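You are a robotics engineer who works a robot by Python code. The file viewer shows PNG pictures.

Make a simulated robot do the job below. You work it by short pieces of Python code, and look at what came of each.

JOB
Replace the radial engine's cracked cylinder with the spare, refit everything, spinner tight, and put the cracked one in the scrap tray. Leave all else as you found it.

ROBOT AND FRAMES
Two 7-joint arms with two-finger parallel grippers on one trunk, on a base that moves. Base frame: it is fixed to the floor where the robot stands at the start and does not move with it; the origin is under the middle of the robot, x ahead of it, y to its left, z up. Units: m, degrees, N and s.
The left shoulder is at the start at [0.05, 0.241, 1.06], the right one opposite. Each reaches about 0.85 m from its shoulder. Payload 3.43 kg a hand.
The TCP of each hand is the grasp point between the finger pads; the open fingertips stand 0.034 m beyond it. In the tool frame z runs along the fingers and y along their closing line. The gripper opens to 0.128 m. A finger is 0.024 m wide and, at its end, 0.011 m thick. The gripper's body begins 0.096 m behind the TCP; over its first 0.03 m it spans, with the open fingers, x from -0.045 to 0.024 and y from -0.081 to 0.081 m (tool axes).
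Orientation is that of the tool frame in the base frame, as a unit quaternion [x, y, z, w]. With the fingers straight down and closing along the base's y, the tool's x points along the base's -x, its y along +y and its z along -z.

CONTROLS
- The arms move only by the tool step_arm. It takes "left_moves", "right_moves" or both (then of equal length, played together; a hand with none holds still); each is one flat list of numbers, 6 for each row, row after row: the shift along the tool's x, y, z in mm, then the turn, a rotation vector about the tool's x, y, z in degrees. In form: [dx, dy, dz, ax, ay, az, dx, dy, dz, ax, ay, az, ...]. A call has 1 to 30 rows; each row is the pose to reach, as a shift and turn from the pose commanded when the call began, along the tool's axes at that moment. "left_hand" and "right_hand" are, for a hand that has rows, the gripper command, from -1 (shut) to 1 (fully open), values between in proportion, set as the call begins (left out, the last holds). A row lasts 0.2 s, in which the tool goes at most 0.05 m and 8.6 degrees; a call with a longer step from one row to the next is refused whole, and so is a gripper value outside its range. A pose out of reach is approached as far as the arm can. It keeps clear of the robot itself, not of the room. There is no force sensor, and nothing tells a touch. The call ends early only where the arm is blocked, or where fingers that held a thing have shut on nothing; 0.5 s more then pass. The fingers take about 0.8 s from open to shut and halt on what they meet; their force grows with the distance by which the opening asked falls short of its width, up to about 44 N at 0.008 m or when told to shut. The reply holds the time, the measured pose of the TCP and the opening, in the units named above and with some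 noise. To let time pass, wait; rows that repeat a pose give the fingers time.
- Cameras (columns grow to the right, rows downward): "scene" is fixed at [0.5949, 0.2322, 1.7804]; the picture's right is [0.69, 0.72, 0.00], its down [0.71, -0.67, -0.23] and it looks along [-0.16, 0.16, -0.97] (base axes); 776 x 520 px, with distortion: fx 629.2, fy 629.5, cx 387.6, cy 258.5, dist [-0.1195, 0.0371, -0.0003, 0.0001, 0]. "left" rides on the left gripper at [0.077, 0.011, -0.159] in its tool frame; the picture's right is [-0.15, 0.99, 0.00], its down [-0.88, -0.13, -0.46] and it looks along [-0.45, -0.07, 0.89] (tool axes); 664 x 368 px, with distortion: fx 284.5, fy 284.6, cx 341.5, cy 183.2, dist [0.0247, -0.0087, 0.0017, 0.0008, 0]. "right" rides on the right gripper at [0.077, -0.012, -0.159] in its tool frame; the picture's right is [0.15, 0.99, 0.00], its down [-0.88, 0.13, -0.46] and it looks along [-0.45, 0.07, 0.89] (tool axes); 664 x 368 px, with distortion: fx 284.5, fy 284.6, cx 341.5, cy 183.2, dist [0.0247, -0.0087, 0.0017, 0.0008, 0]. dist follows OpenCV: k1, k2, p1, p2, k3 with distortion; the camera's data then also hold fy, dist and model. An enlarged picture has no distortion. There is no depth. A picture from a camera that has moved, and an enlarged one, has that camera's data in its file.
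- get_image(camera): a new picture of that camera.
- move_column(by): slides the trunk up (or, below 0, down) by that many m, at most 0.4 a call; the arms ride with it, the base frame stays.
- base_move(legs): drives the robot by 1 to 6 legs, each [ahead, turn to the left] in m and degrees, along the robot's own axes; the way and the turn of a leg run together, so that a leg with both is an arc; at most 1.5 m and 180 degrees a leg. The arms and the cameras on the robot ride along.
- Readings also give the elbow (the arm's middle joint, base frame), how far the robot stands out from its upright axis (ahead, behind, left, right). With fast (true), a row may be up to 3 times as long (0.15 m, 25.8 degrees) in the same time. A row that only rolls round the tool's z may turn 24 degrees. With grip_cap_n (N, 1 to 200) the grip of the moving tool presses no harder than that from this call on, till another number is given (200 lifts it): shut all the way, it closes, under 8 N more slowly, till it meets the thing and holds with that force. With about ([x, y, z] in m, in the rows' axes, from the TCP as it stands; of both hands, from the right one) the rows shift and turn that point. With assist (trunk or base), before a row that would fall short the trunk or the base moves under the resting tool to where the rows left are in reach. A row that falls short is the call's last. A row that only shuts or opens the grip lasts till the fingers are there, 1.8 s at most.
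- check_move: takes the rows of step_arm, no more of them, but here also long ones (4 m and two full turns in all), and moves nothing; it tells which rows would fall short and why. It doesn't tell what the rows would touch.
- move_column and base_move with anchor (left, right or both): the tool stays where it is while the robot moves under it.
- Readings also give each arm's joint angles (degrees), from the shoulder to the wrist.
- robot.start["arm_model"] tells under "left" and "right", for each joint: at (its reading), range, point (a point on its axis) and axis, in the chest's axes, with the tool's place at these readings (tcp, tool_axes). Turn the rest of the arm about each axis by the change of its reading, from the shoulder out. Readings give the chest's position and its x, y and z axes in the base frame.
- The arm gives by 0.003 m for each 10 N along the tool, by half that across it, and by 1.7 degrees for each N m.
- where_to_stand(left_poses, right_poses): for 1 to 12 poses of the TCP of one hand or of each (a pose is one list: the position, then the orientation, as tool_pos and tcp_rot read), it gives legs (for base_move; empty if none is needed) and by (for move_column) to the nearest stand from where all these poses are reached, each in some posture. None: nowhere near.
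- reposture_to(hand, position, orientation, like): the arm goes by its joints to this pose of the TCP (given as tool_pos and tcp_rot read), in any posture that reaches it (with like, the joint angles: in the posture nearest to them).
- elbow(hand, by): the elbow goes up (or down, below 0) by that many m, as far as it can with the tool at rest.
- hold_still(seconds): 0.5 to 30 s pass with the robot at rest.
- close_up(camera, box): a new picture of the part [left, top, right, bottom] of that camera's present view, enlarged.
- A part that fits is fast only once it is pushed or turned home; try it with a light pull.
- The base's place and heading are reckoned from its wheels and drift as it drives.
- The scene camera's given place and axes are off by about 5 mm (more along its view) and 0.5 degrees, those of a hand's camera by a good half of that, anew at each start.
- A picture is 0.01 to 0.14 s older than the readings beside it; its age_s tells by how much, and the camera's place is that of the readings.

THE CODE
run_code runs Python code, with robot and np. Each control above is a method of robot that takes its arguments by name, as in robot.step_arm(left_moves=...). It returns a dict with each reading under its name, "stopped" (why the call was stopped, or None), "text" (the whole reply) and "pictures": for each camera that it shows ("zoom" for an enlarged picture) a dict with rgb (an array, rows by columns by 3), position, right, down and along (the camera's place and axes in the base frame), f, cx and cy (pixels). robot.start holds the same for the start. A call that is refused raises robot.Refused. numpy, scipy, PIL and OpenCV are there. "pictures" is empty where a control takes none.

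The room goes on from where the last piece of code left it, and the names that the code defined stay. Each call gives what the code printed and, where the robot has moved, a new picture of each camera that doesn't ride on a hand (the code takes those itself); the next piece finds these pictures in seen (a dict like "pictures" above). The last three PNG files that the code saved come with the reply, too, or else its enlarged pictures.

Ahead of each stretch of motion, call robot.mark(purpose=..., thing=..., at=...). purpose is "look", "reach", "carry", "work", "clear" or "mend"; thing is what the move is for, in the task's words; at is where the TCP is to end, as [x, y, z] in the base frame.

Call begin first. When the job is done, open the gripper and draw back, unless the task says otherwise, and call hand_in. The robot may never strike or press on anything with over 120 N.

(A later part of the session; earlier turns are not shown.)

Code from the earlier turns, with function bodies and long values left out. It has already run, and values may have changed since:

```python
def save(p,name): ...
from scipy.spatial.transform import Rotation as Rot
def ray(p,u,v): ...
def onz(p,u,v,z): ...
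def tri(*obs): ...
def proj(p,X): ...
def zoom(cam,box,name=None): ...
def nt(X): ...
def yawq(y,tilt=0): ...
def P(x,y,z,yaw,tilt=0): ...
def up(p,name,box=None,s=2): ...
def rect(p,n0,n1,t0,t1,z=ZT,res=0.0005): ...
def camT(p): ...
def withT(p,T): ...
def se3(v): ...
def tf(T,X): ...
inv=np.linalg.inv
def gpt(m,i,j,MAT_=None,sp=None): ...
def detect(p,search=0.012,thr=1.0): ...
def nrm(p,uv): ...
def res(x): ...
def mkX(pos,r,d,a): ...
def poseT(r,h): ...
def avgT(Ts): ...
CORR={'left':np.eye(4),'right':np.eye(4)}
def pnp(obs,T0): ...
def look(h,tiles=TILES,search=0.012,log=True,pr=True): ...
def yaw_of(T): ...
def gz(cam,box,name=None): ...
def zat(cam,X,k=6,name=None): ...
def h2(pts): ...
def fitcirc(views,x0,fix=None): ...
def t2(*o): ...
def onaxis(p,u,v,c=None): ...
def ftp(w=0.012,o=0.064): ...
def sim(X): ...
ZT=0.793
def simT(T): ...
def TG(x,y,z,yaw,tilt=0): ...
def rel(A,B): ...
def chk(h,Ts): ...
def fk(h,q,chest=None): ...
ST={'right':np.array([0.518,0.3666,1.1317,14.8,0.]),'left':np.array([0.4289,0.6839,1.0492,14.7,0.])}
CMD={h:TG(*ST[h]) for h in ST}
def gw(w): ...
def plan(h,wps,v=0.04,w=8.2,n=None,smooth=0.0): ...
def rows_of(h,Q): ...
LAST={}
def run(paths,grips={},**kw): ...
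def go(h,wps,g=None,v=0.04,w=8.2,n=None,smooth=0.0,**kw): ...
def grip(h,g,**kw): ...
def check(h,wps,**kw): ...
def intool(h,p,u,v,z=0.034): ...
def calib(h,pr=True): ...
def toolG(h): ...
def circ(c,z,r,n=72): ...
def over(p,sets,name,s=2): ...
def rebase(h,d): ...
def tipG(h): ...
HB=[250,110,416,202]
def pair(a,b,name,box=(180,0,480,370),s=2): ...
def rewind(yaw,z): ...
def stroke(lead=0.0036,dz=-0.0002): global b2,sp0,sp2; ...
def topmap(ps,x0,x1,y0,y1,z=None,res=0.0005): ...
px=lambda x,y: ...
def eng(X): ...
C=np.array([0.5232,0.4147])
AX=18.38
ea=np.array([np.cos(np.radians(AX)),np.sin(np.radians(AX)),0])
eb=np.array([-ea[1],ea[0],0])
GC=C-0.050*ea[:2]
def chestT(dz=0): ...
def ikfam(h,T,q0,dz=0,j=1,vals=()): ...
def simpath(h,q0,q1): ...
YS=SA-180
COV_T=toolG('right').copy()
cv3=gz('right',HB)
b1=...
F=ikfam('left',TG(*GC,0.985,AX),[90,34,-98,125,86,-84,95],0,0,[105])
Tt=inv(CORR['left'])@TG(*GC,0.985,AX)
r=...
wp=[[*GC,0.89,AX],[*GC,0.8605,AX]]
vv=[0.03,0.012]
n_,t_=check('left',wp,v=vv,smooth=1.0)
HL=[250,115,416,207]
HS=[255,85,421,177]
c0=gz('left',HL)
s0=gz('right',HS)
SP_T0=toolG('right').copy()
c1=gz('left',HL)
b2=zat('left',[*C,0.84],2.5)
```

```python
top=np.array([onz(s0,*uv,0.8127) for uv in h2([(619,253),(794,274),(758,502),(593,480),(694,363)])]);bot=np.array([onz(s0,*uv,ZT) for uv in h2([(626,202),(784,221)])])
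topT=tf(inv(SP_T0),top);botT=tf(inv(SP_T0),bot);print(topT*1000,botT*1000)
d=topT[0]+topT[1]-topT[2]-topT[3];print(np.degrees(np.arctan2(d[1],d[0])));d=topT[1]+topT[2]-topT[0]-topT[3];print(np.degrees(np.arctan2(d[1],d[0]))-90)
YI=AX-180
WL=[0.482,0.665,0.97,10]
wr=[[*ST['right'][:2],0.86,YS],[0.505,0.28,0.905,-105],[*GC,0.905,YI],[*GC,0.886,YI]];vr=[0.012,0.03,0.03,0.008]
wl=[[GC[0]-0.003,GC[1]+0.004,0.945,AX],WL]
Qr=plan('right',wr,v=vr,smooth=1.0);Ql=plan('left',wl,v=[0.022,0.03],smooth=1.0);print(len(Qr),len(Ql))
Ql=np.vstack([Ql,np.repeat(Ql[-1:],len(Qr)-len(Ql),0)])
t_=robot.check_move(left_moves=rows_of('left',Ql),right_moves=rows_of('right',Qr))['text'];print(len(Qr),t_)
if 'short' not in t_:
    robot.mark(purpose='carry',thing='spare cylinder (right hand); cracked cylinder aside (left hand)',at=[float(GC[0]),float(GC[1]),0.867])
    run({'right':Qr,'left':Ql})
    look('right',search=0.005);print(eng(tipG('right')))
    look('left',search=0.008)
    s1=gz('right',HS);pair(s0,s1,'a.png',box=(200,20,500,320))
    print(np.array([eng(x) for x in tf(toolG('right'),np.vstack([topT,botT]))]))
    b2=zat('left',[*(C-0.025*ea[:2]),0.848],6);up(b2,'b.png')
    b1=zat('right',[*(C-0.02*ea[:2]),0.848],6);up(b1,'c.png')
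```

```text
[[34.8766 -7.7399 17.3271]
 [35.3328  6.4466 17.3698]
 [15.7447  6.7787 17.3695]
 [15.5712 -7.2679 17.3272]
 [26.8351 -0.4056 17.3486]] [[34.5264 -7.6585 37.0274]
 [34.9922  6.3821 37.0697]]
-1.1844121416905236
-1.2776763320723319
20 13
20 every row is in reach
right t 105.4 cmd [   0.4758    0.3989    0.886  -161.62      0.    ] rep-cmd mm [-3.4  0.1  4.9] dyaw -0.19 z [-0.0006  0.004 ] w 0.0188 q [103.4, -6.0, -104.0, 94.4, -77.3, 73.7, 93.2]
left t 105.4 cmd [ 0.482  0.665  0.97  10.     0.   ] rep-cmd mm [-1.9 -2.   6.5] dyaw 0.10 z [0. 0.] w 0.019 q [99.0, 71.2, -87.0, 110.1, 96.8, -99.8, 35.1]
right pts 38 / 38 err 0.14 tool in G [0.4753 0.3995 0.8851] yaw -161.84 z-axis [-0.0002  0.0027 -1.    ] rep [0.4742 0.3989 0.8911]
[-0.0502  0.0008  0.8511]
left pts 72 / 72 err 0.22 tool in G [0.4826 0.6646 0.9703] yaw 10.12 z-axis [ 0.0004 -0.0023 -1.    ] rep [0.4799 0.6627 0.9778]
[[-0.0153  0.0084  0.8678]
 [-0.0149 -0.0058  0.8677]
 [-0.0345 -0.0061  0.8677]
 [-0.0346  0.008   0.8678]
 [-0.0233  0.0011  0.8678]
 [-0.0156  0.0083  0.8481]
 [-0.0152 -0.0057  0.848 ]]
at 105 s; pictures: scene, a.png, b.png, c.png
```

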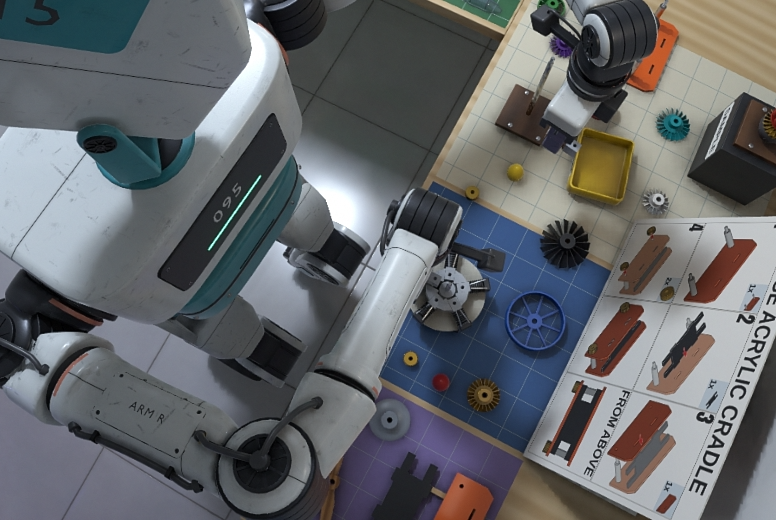

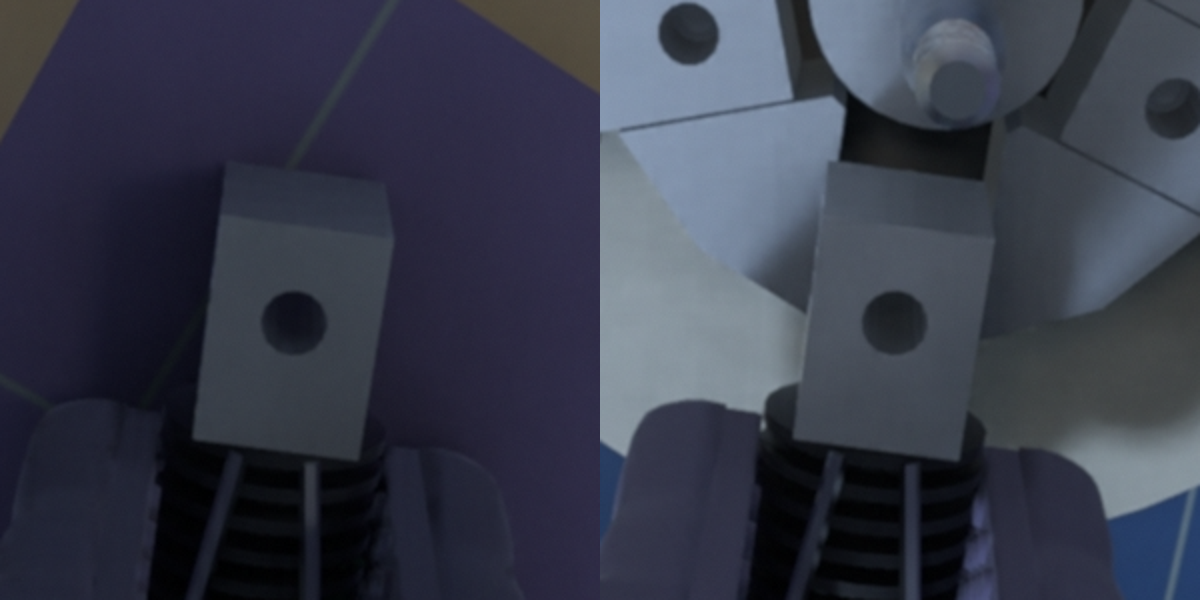

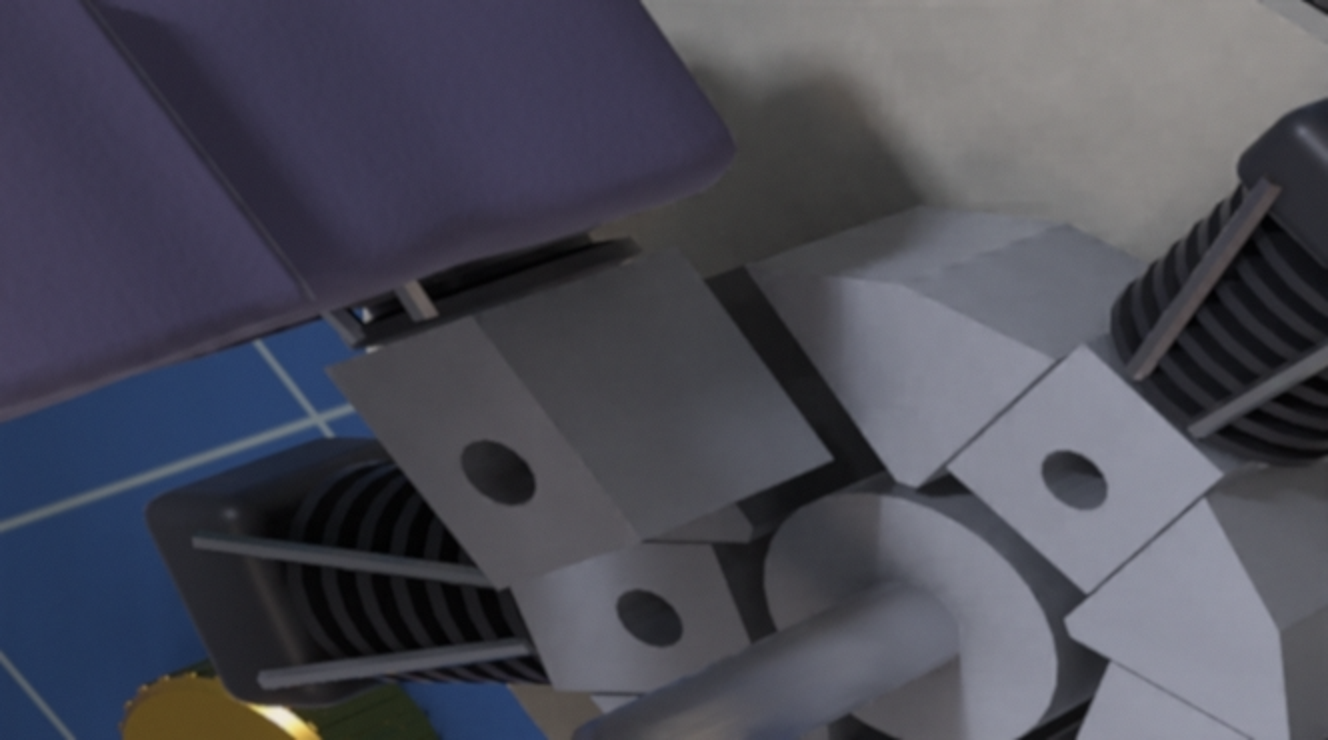

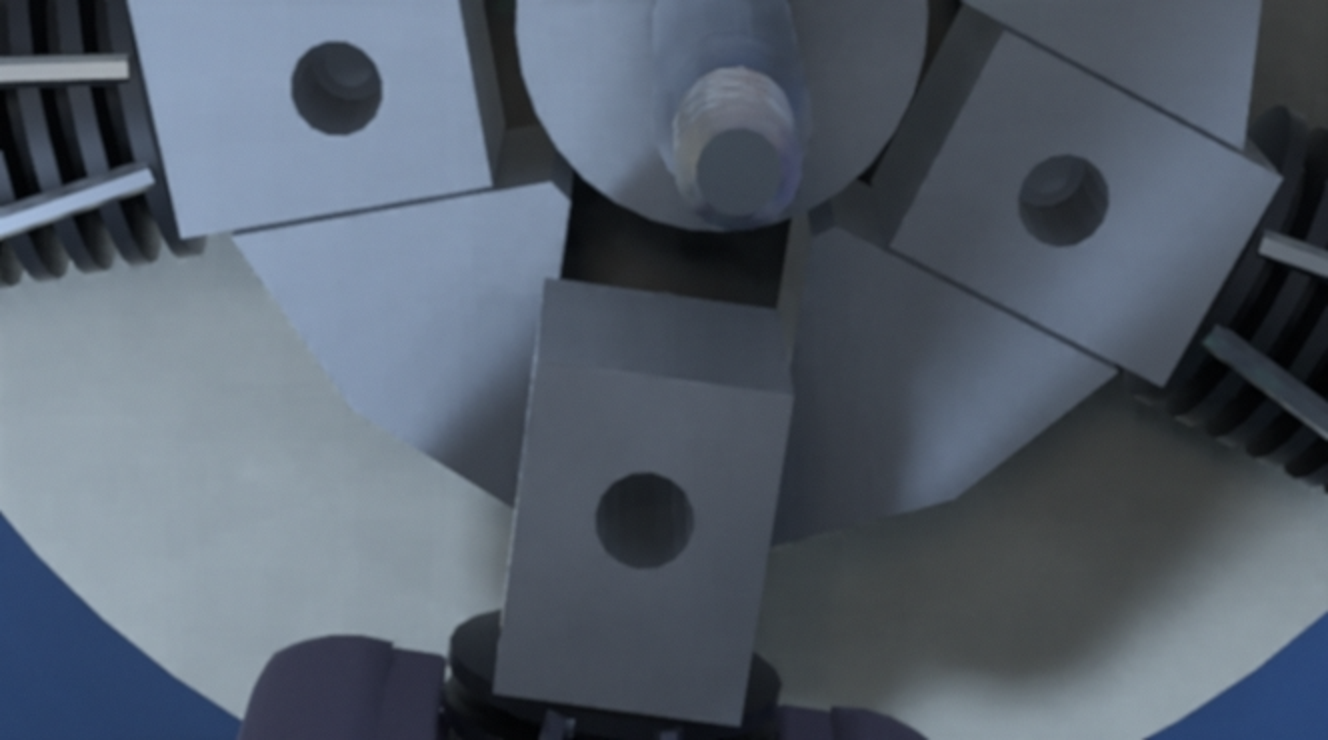

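```python
def e2(*o): X,e=t2(*o);return eng(X)*1000,float(max(e))
M={}
for nm,a,b in[('in+',(532,360),(641,540)),('in-',(793,396),(499,587)),('out-',(741,727),(326,370)),('out+',(495,694),(473,315)),('hole',(644.5,520),(499,472)),('bot in+',(546,278),(833,459)),('h+',(337,88),(1074,480)),('h-',(1063,200),(649,617)),('slot+',(571,199),(897,481))]:
    M[nm]=e2((b1,*a),(b2,*b));print(nm,M[nm])
print('expected nb holes',-23*np.cos(np.radians(72)),23*np.sin(np.radians(72)))
def ez(p,uv,z): X=onz(p,*h2([uv])[0],z)-[*C,0];return np.round(np.array([X@ea,X@eb])*1000,2)
print('nb',ez(b1,(337,88),.8423),ez(b1,(1063,200),.8423))
print('slot',[ez(b1,uv,.8423) for uv in[(571,199),(561,277),(808,233),(796,340)]],[ez(b2,uv,.8423) for uv in[(747,267),(897,481)]])
q=np.array([ez(b1,uv,.8678) for uv in[(532,360),(793,396),(741,727),(495,694),(644.5,520)]]);print(q)
d=q[0]+q[1]-q[2]-q[3];print(np.degrees(np.arctan2(d[1],d[0])));d=q[0]+q[3]-q[1]-q[2];print(np.degrees(np.arctan2(d[1],d[0]))-90)
print([ez(b1,uv,.848) for uv in[(546,278),(783,308)]],[ez(b2,uv,.848) for uv in[(833,459),(682,248)]])
```

```text
in+ (array([-15.2,   8.3, 868.2]), 0.2)
in- (array([-15.2,  -5.9, 867.6]), 0.2)
out- (array([-34. ,  -6.1, 867.8]), 0.4)
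out+ (array([-34.2,   7.9, 867.8]), 0.3)
hole (array([-23.1,   1.1, 867.8]), 0.2)
bot in+ (array([-15.3,   8.2, 847.9]), 0.2)
h+ (array([ -7.3,  21.9, 842.6]), 0.2)
h- (array([ -7.4, -21.9, 842.6]), 0.1)
slot+ (array([-11.6,   7.3, 842.7]), 0.2)
expected nb holes -7.107390870623791 21.87429987478853
nb [-7.56 21.83] [ -7.55 -21.95]
slot [array([-11.88,   7.24]), array([-16.57,   7.2 ]), array([-11.75,  -7.16]), array([-18.21,  -7.53])] [array([-30.89,   7.15]), array([-11.44,   6.97])]
[[-15.48   8.3 ]
 [-15.31  -5.91]
 [-34.35  -6.18]
 [-34.48   7.83]
 [-23.3    1.  ]]
1.114446102961845
0.6090746414211452
[array([-15.48,   8.1 ]), array([-15.14,  -6.01])] [array([-15.05,   8.36]), array([-33.78,   8.4 ])]
at 105 s; pictures: none, as the robot has not moved
```

```python
def nudge(h,da=0,db=0,dz=0,dyaw=0,**kw):
    q=ST[h].copy();q[:3]+=(da*ea+db*eb+[0,0,dz])/1000;q[3]+=dyaw;return go(h,[q],**kw)
FOOT=tf(inv(toolG('right')),np.array([onz(b1,*h2([uv])[0],z) for uv,z in[((644.5,520),.8678),((546,278),.848),((783,308),.848)]]))
def spare_state():
    look('right',search=0.005,log=False);T=toolG('right');X=tf(T,FOOT)-[*C,0]
    print('hole,bot+,bot-',np.round(np.stack([X@ea,X@eb,X[:,2]],1)*1000,2).tolist(),'ang %.2f'%(yaw_of(T)+161.84+0.8))
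nudge('right',0,-0.7,-4.0,-0.8,n=2)
spare_state()
b2=zat('left',[*(C-0.025*ea[:2]),0.848],6);up(b2,'b.png')
b1=zat('right',[*(C-0.02*ea[:2]),0.848],6);up(b1,'c.png')
```

```text
right t 106.2 cmd [   0.476     0.3983    0.882  -162.42      0.    ] rep-cmd mm [-1.3 -0.6  5.3] dyaw -0.22 z [0. 0.] w 0.0187 q [103.2, -5.9, -104.6, 94.5, -77.7, 73.4, 94.1]
right pts 38 / 38 err 0.15 tool in G [0.4766 0.398  0.8813] yaw -162.71 z-axis [ 0.0029  0.0003 -1.    ] rep [0.4759 0.3959 0.8885]
hole,bot+,bot- [[-22.54, -1.34, 864.06], [-14.58, 5.58, 844.26], [-14.45, -8.54, 844.3]] ang -0.07
at 106 s; pictures: scene, b.png, c.png
```

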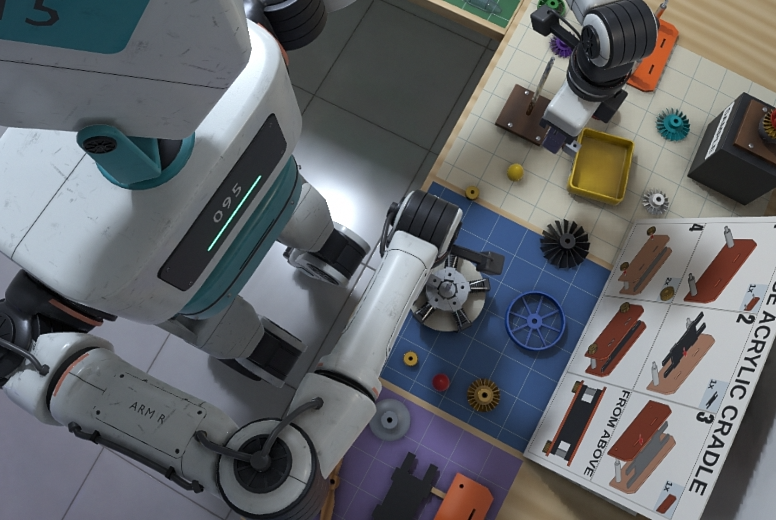

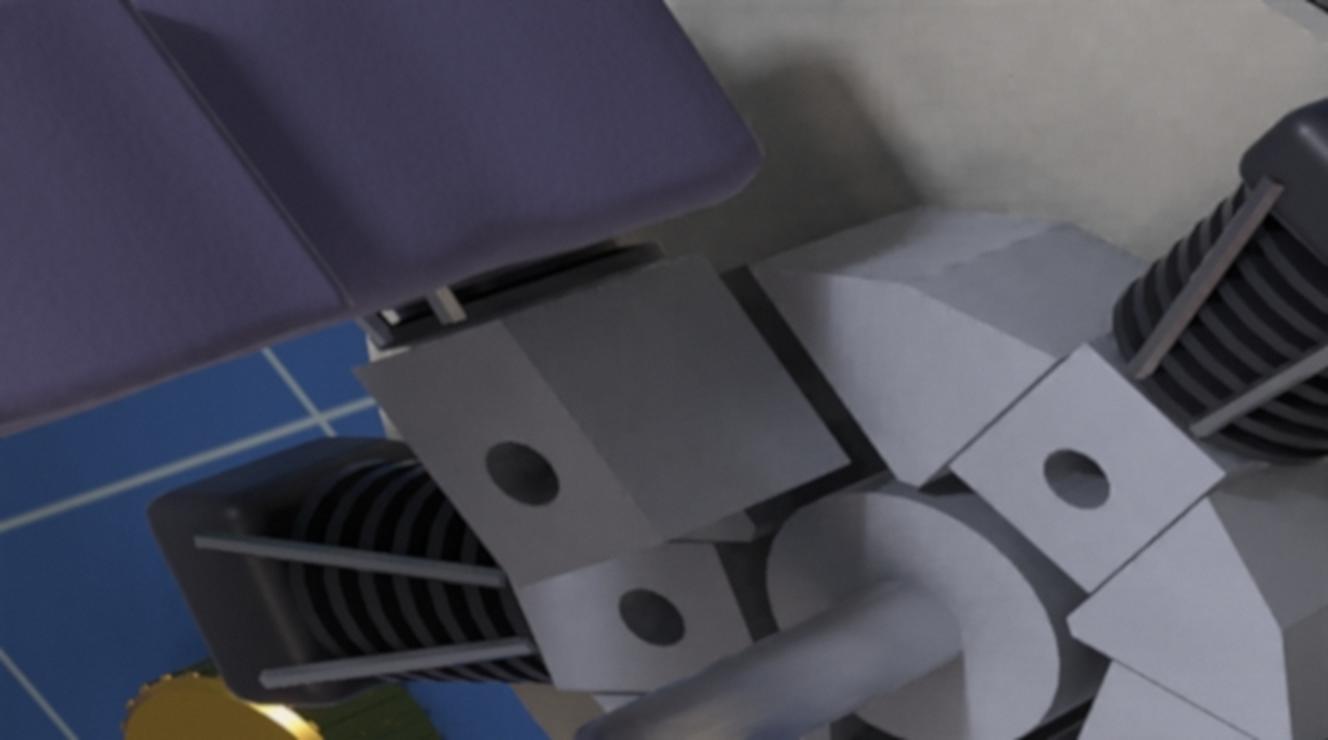

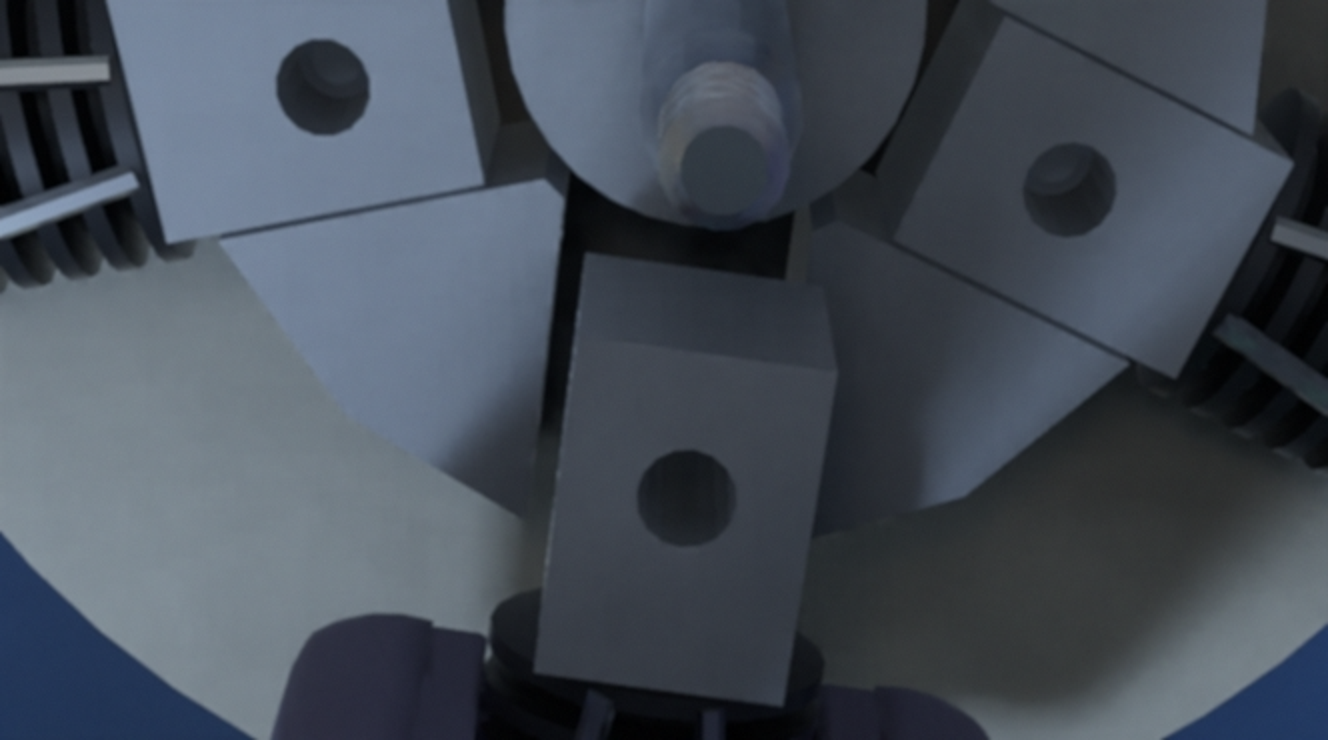

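```python
nudge('right',-0.6,1.1,-0.7,0,n=2)
spare_state()
b1=zat('right',[*(C-0.02*ea[:2]),0.848],6);up(b1,'c.png')
```

```text
right t 107.0 cmd [   0.4751    0.3991    0.8813 -162.42      0.    ] rep-cmd mm [-2.2  0.4  5.8] dyaw -0.09 z [ 0.0003 -0.002 ] w 0.0187 q [103.2, -6.3, -104.5, 94.3, -77.6, 73.5, 94.2]
right pts 38 / 38 err 0.14 tool in G [0.4751 0.3995 0.8812] yaw -162.68 z-axis [ 0.0029 -0.0005 -1.    ] rep [0.4739 0.3989 0.8889]
hole,bot+,bot- [[-23.49, 0.57, 864.0], [-15.54, 7.48, 844.19], [-15.4, -6.64, 844.24]] ang -0.04
at 107 s; pictures: scene, c.png
```

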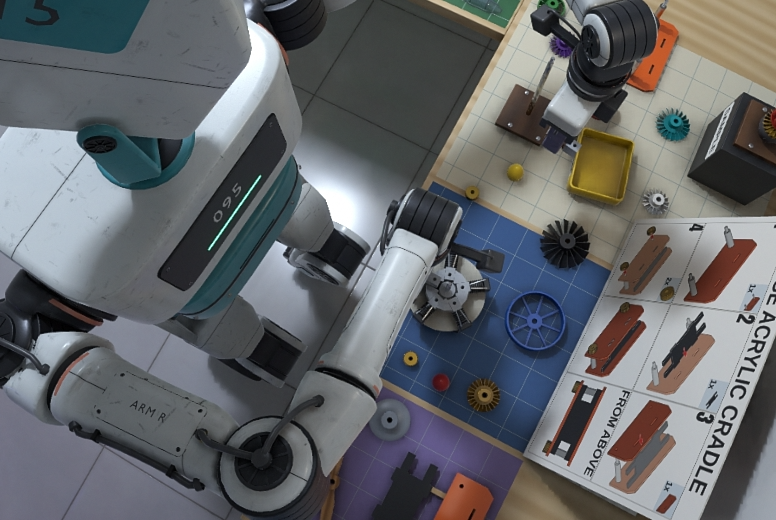

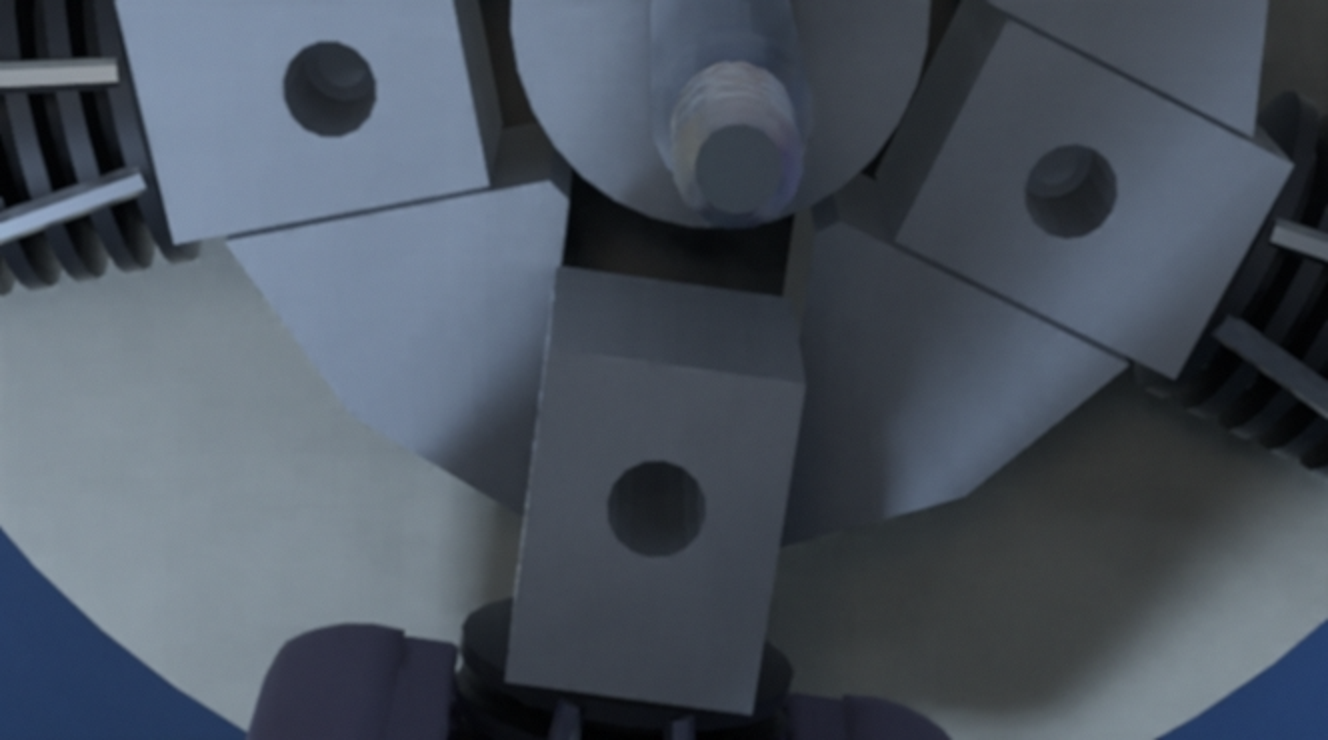

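```python
nudge('right',0.1,-0.2,-4.0,0,n=4)
spare_state()
b1=zat('right',[*(C-0.02*ea[:2]),0.848],6);up(b1,'c.png')
b2=zat('left',[*(C-0.025*ea[:2]),0.848],6);up(b2,'b.png')
```

```text
right t 107.9 cmd [   0.4752    0.399     0.8773 -162.42      0.    ] rep-cmd mm [-1.9 -1.3  7.7] dyaw -0.22 z [0. 0.] w 0.0187 q [103.0, -6.2, -104.8, 94.4, -77.9, 73.2, 94.3]
right pts 38 / 38 err 0.15 tool in G [0.4753 0.3988 0.8787] yaw -162.69 z-axis [ 0.0028 -0.0001 -1.    ] rep [0.4739 0.3957 0.8868]
hole,bot+,bot- [[-23.54, -0.15, 861.47], [-15.58, 6.76, 841.66], [-15.45, -7.35, 841.71]] ang -0.05
at 108 s; pictures: scene, c.png, b.png
```

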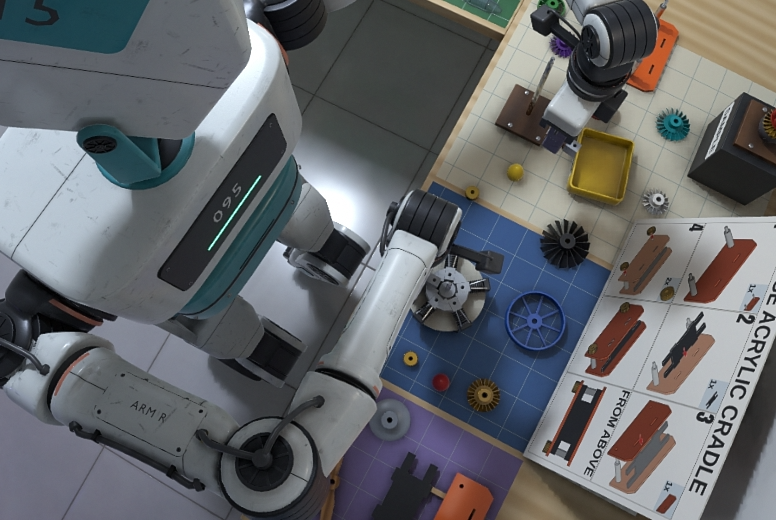

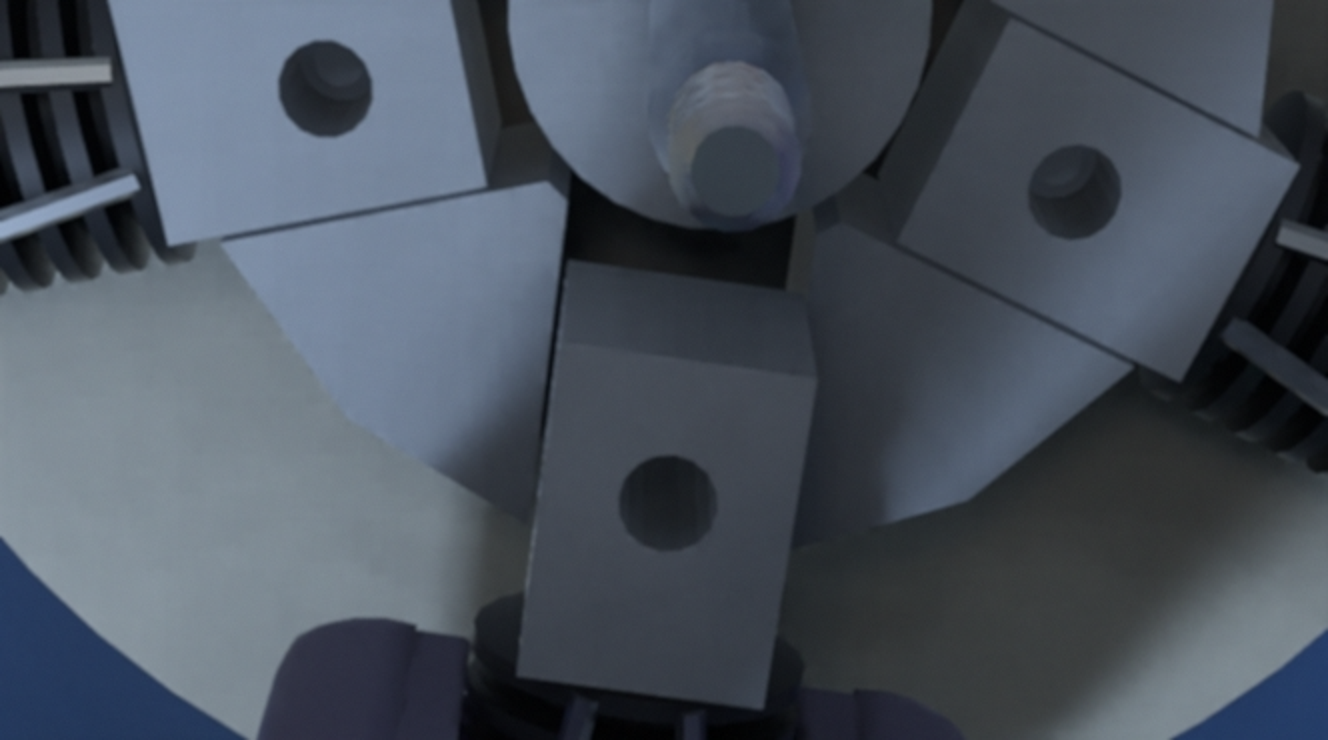

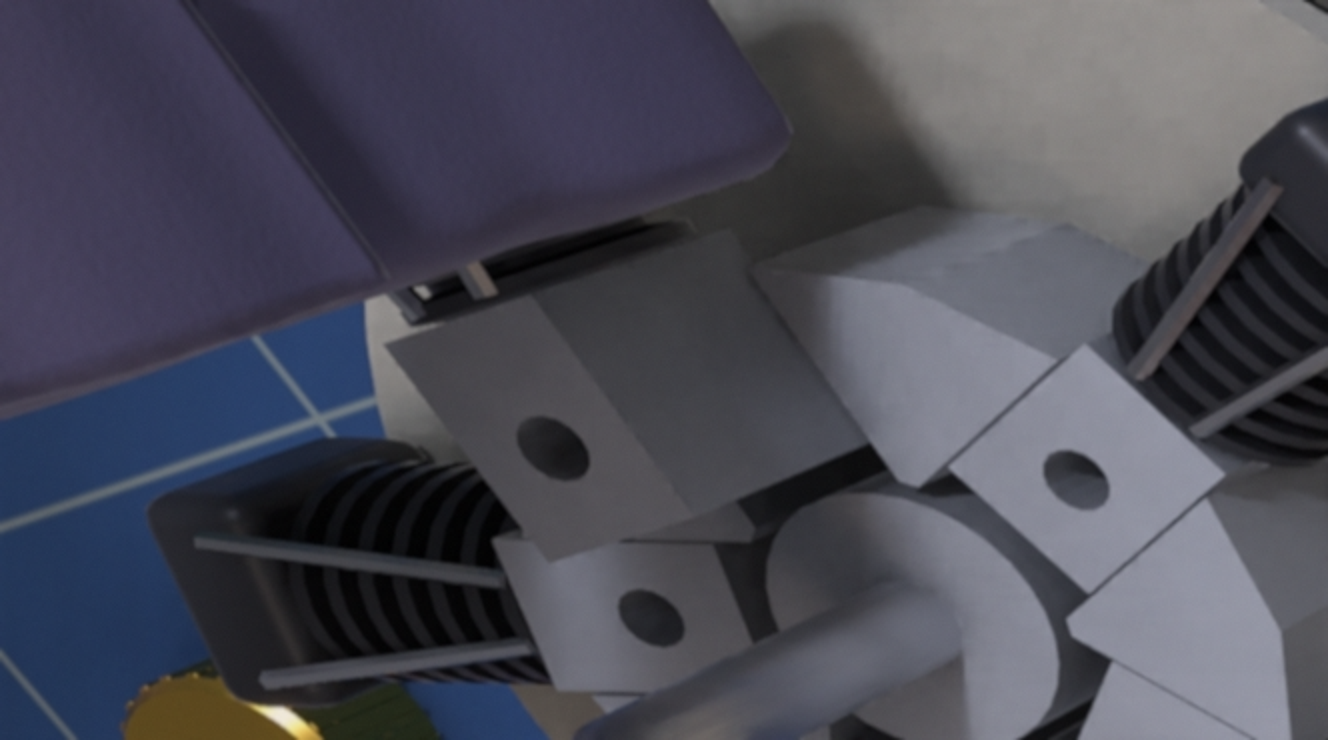

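```python
nudge('right',0.2,0.45,-1.0,0.15,n=3)
spare_state()
b1=zat('right',[*(C-0.02*ea[:2]),0.848],6);up(b1,'c.png')
b2=zat('left',[*(C-0.025*ea[:2]),0.848],6);up(b2,'b.png')
```

```text
right t 108.8 cmd [   0.4753    0.3995    0.8763 -162.27      0.    ] rep-cmd mm [-2.6 -1.7  6. ] dyaw -0.37 z [ 0.0003 -0.002 ] w 0.0187 q [102.8, -6.3, -105.0, 94.3, -78.1, 73.0, 94.3]
right pts 38 / 38 err 0.14 tool in G [0.4752 0.3988 0.8765] yaw -162.71 z-axis [ 0.0023 -0.0004 -1.    ] rep [0.4732 0.3973 0.8836]
hole,bot+,bot- [[-23.61, -0.15, 859.24], [-15.67, 6.76, 839.42], [-15.54, -7.36, 839.48]] ang -0.07
at 109 s; pictures: scene, c.png, b.png
```

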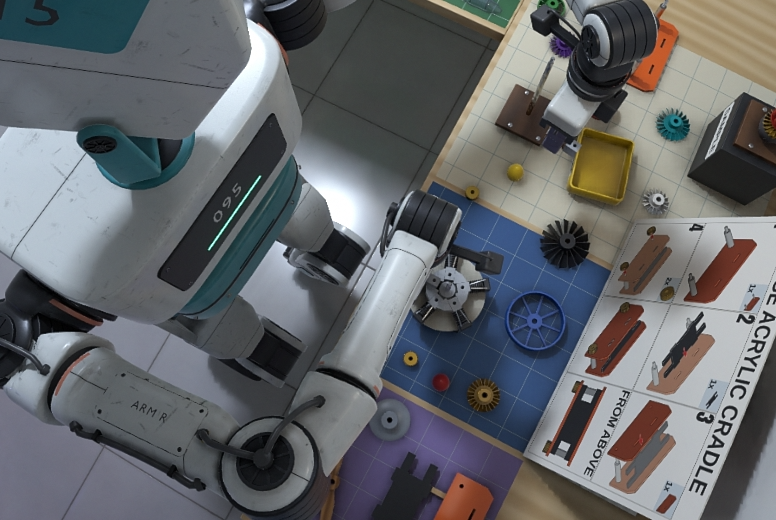

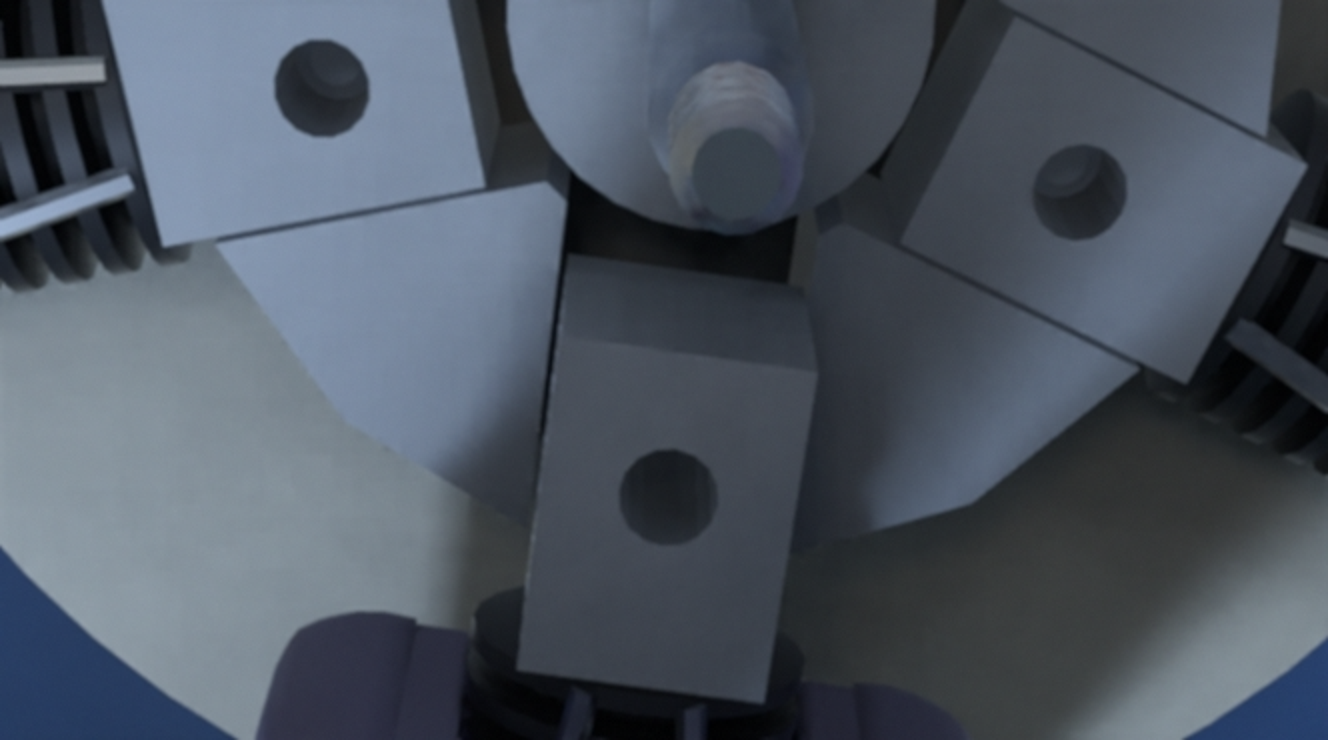

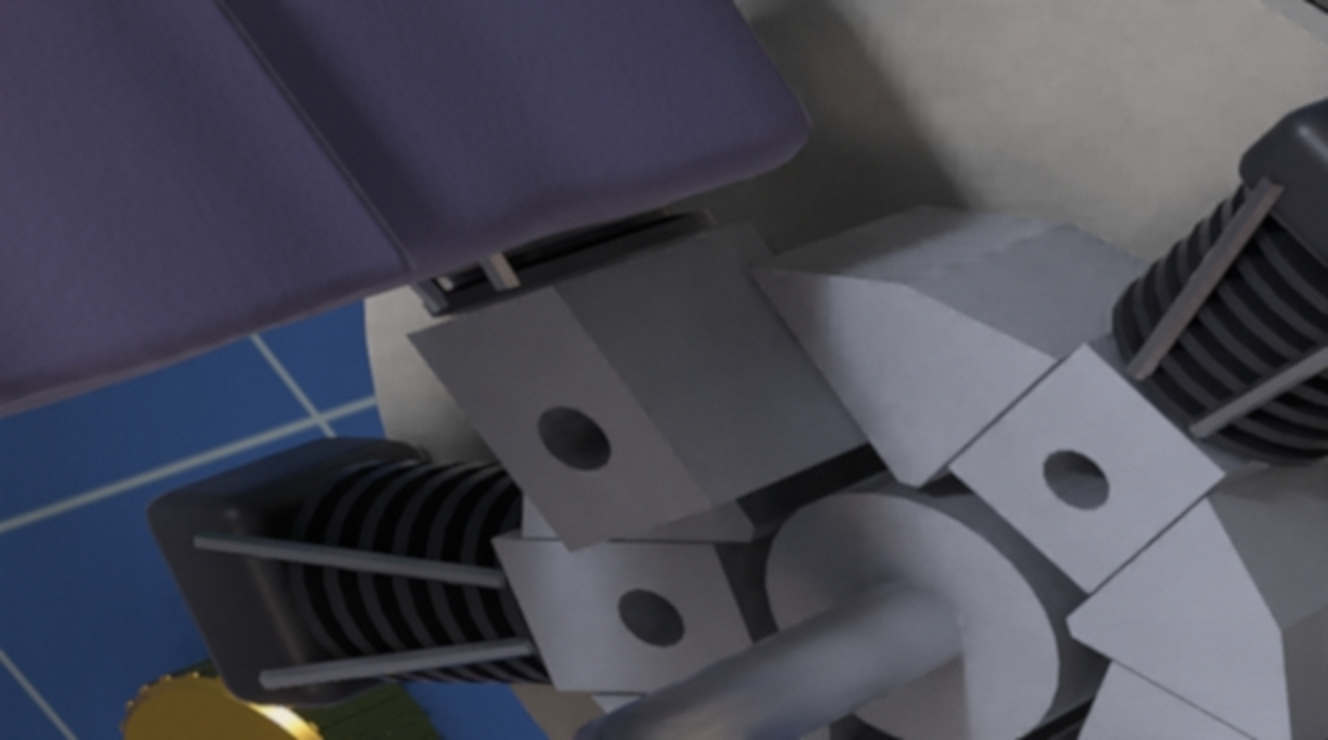

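```python
robot.mark(purpose='work',thing='spare cylinder',at=[float(GC[0]),float(GC[1]),0.866])
q=ST['right'].copy();q[:3]+=(0.45*ea-0.2*eb)/1000
go('right',[[q[0],q[1],0.873],[q[0],q[1],0.8665]],v=0.0025)
spare_state();lag=toolG('right')[2,3]-ST['right'][2];print('lag',lag)
if lag<0.0015:
    go('right',[[None,None,0.8575]],v=0.0025)
    spare_state();print('lag',toolG('right')[2,3]-ST['right'][2])
s2=gz('right',HS);pair(s1,s2,'a.png',box=(200,20,500,320))
b1=zat('right',[*(C-0.02*ea[:2]),0.848],6);up(b1,'c.png')
b2=zat('left',[*(C-0.025*ea[:2]),0.848],6);up(b2,'b.png')
```

```text
right t 110.1 cmd [   0.4758    0.3994    0.8665 -162.27      0.    ] rep-cmd mm [-2.9 -0.3  7.6] dyaw -0.24 z [0. 0.] w 0.0187 q [101.9, -6.6, -105.9, 94.0, -79.0, 72.2, 94.4]
right pts 38 / 38 err 0.15 tool in G [0.4757 0.3992 0.8674] yaw -162.68 z-axis [ 0.0025  0.     -1.    ] rep [0.4744 0.3975 0.8742]
hole,bot+,bot- [[-23.05, 0.14, 850.15], [-15.1, 7.06, 830.34], [-14.96, -7.06, 830.39]] ang -0.04
lag 0.0009011768932253306
right t 111.3 cmd [   0.4758    0.3994    0.8575 -162.27      0.    ] rep-cmd mm [-1.5 -1.2  9.3] dyaw -0.37 z [0.002  0.0003] w 0.0187 q [101.2, -6.9, -106.7, 93.9, -79.7, 71.5, 94.7]
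right pts 38 / 38 err 0.15 tool in G [0.4755 0.3994 0.8598] yaw -162.72 z-axis [ 0.0048  0.0001 -1.    ] rep [0.4743 0.3976 0.8668]
hole,bot+,bot- [[-23.09, 0.29, 842.56], [-15.1, 7.19, 822.77], [-14.97, -6.93, 822.82]] ang -0.08
lag 0.0022561596174336396
at 111 s; pictures: scene, a.png, c.png, b.png
```

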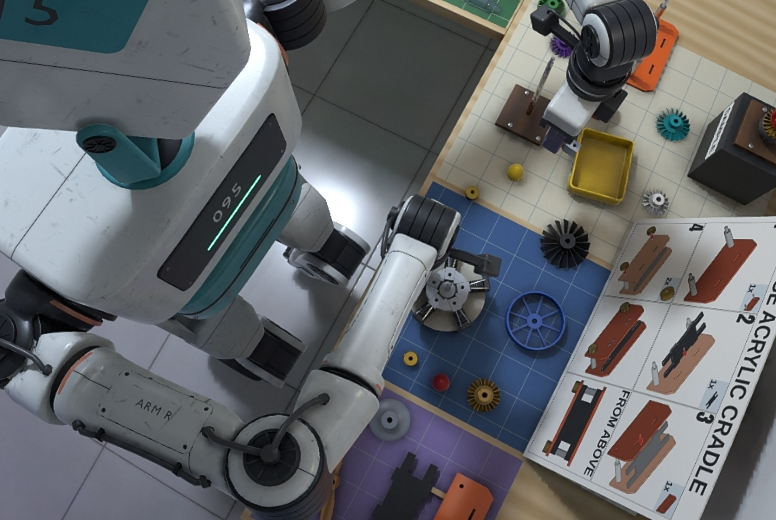

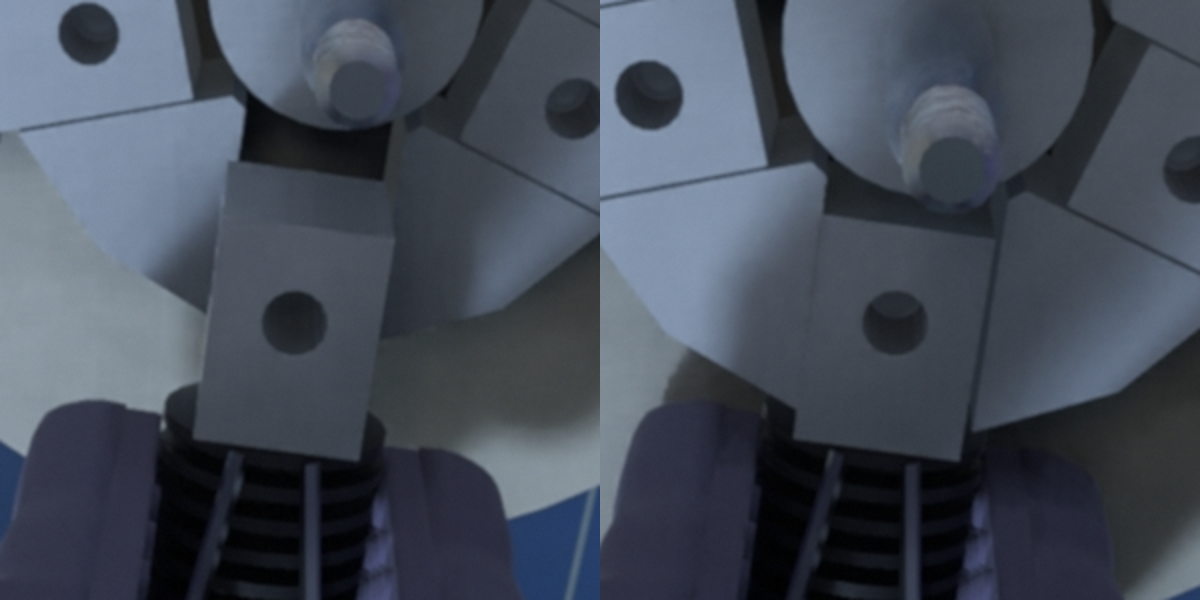

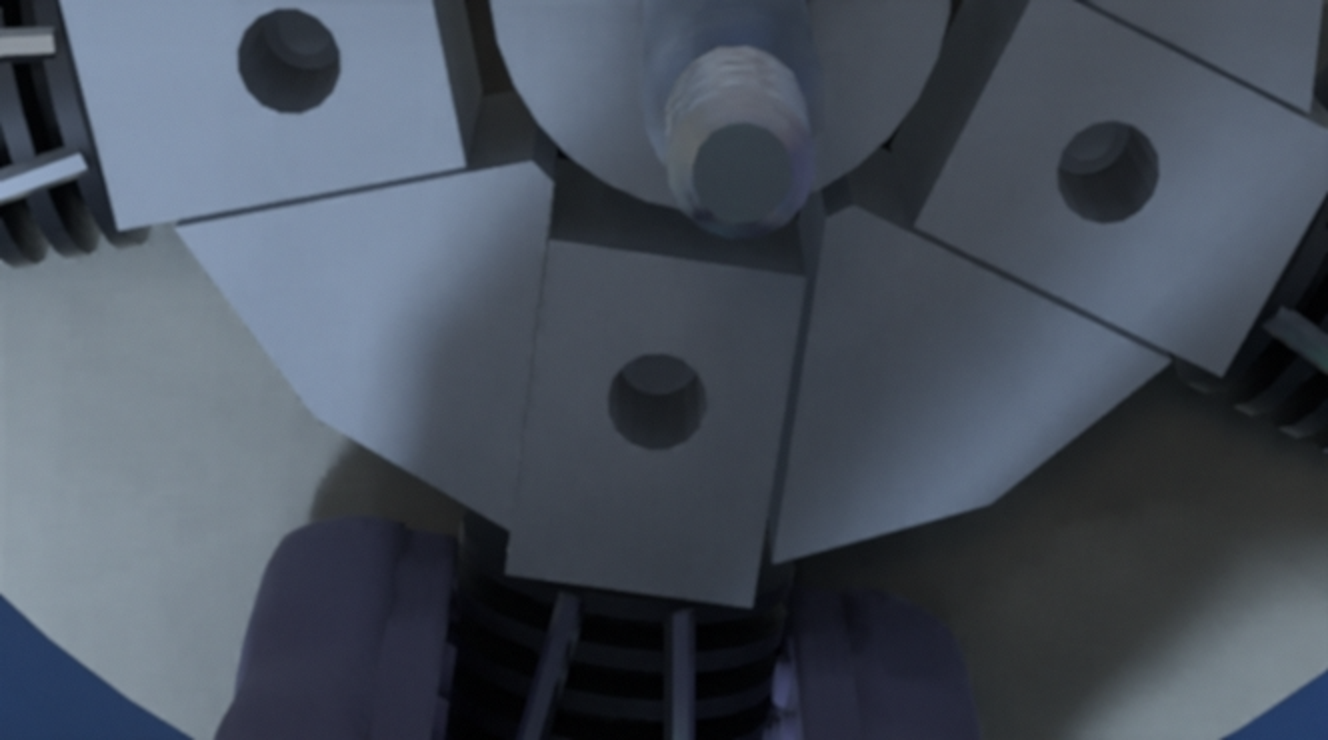

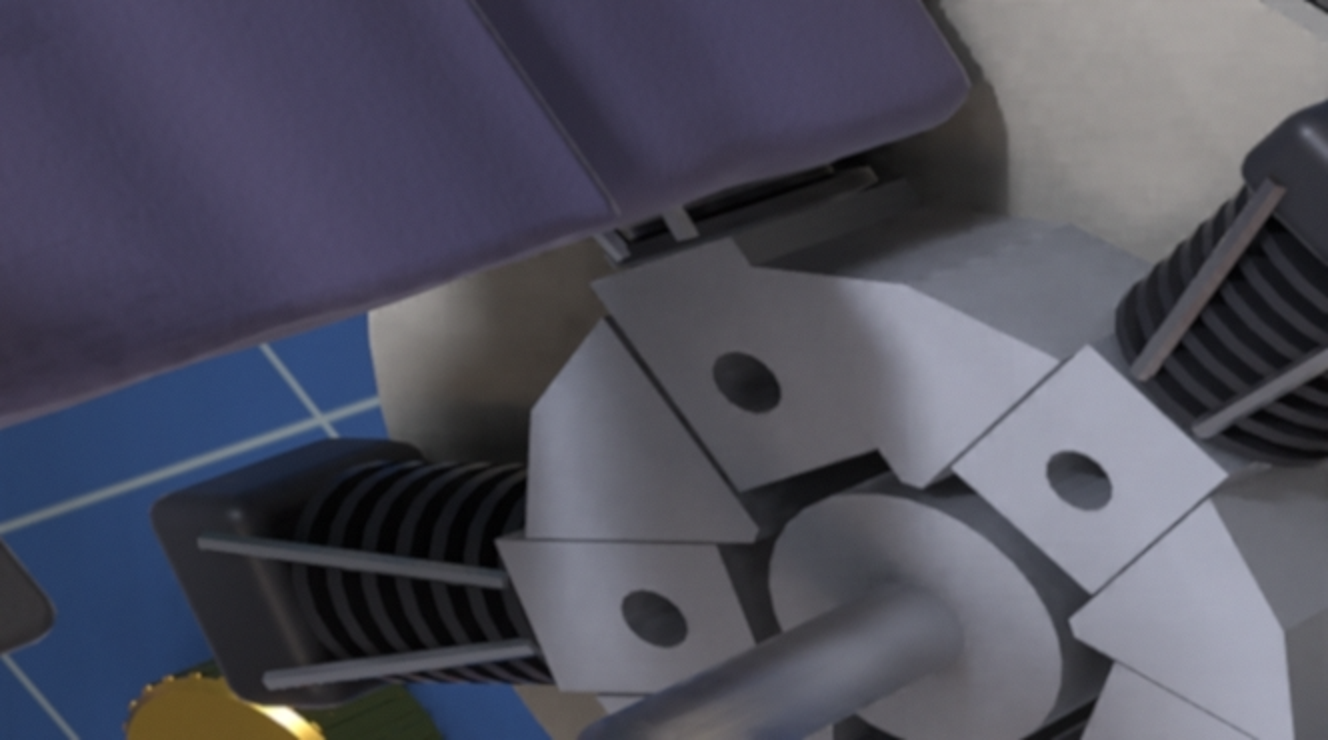

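```python
ch=onz(cv3,180+(334-.5)/2,(411-.5)/2,0.812);print('cover hole',ch, tf(COV_T,[0,0,0.028]))
YC=-75
robot.mark(purpose='clear',thing='spare cylinder',at=[float(GC[0]),float(GC[1]),0.91])
go('right',[[None,None,0.8595]],g=gw(0.042),n=3)
b2=zat('left',[*(C-0.025*ea[:2]),0.848],6)
robot.mark(purpose='reach',thing='engine front cover',at=[float(ch[0]),float(ch[1]),0.846])
pc=ch[:2]+[0.0007,0.0004]
wp=[[None,None,0.905],[0.51,0.33,0.905,-135],[*pc,0.875,YC],[*pc,0.8390,YC]];vv=[0.018,0.03,0.03,0.013]
n_,t_=check('right',wp,v=vv,smooth=1.0);print(n_,t_)
if 'short' not in t_:
    go('right',wp,v=vv,smooth=1.0)
    look('right',search=0.005);print(tipG('right'))
    cv4=gz('right',HB);up(cv4,'a.png')
    look('left',search=0.005,log=False)
    b2=zat('left',[*(C-0.015*ea[:2]),0.848],3.2);up(b2,'b.png')
    b3=zat('scene',[*C,0.86],6);up(b3,'c.png')
```

```text
cover hole [0.6021 0.2197 0.812 ] [0.6021 0.2195 0.8121]
right t 112.7 cmd [   0.4758    0.3994    0.8595 -162.27      0.    ] rep-cmd mm [-1.2 -1.5  6.9] dyaw -0.37 z [0.004  0.0006] w 0.0418 q [102.0, -7.1, -107.4, 93.9, -79.0, 70.8, 94.6]
17 every row is in reach
right t 116.4 cmd [  0.6028   0.2201   0.839  -75.       0.    ] rep-cmd mm [-2.8 -0.6  5.6] dyaw -0.30 z [-0.0024 -0.0032] w 0.0418 q [96.8, 29.8, -108.9, 107.8, -88.9, 73.7, -13.2]
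right pts 23 / 23 err 0.22 tool in G [0.6018 0.2204 0.8386] yaw -75.39 z-axis [ 0.0008 -0.0034 -1.    ] rep [0.6003 0.22   0.8444]
[0.6018 0.2203 0.8046]
left pts 72 / 72 err 0.22 tool in G [0.4826 0.6645 0.9704] yaw 10.11 z-axis [ 0.0004 -0.0022 -1.    ] rep [0.4799 0.6626 0.9778]
at 116 s; pictures: scene, a.png, b.png, c.png
```

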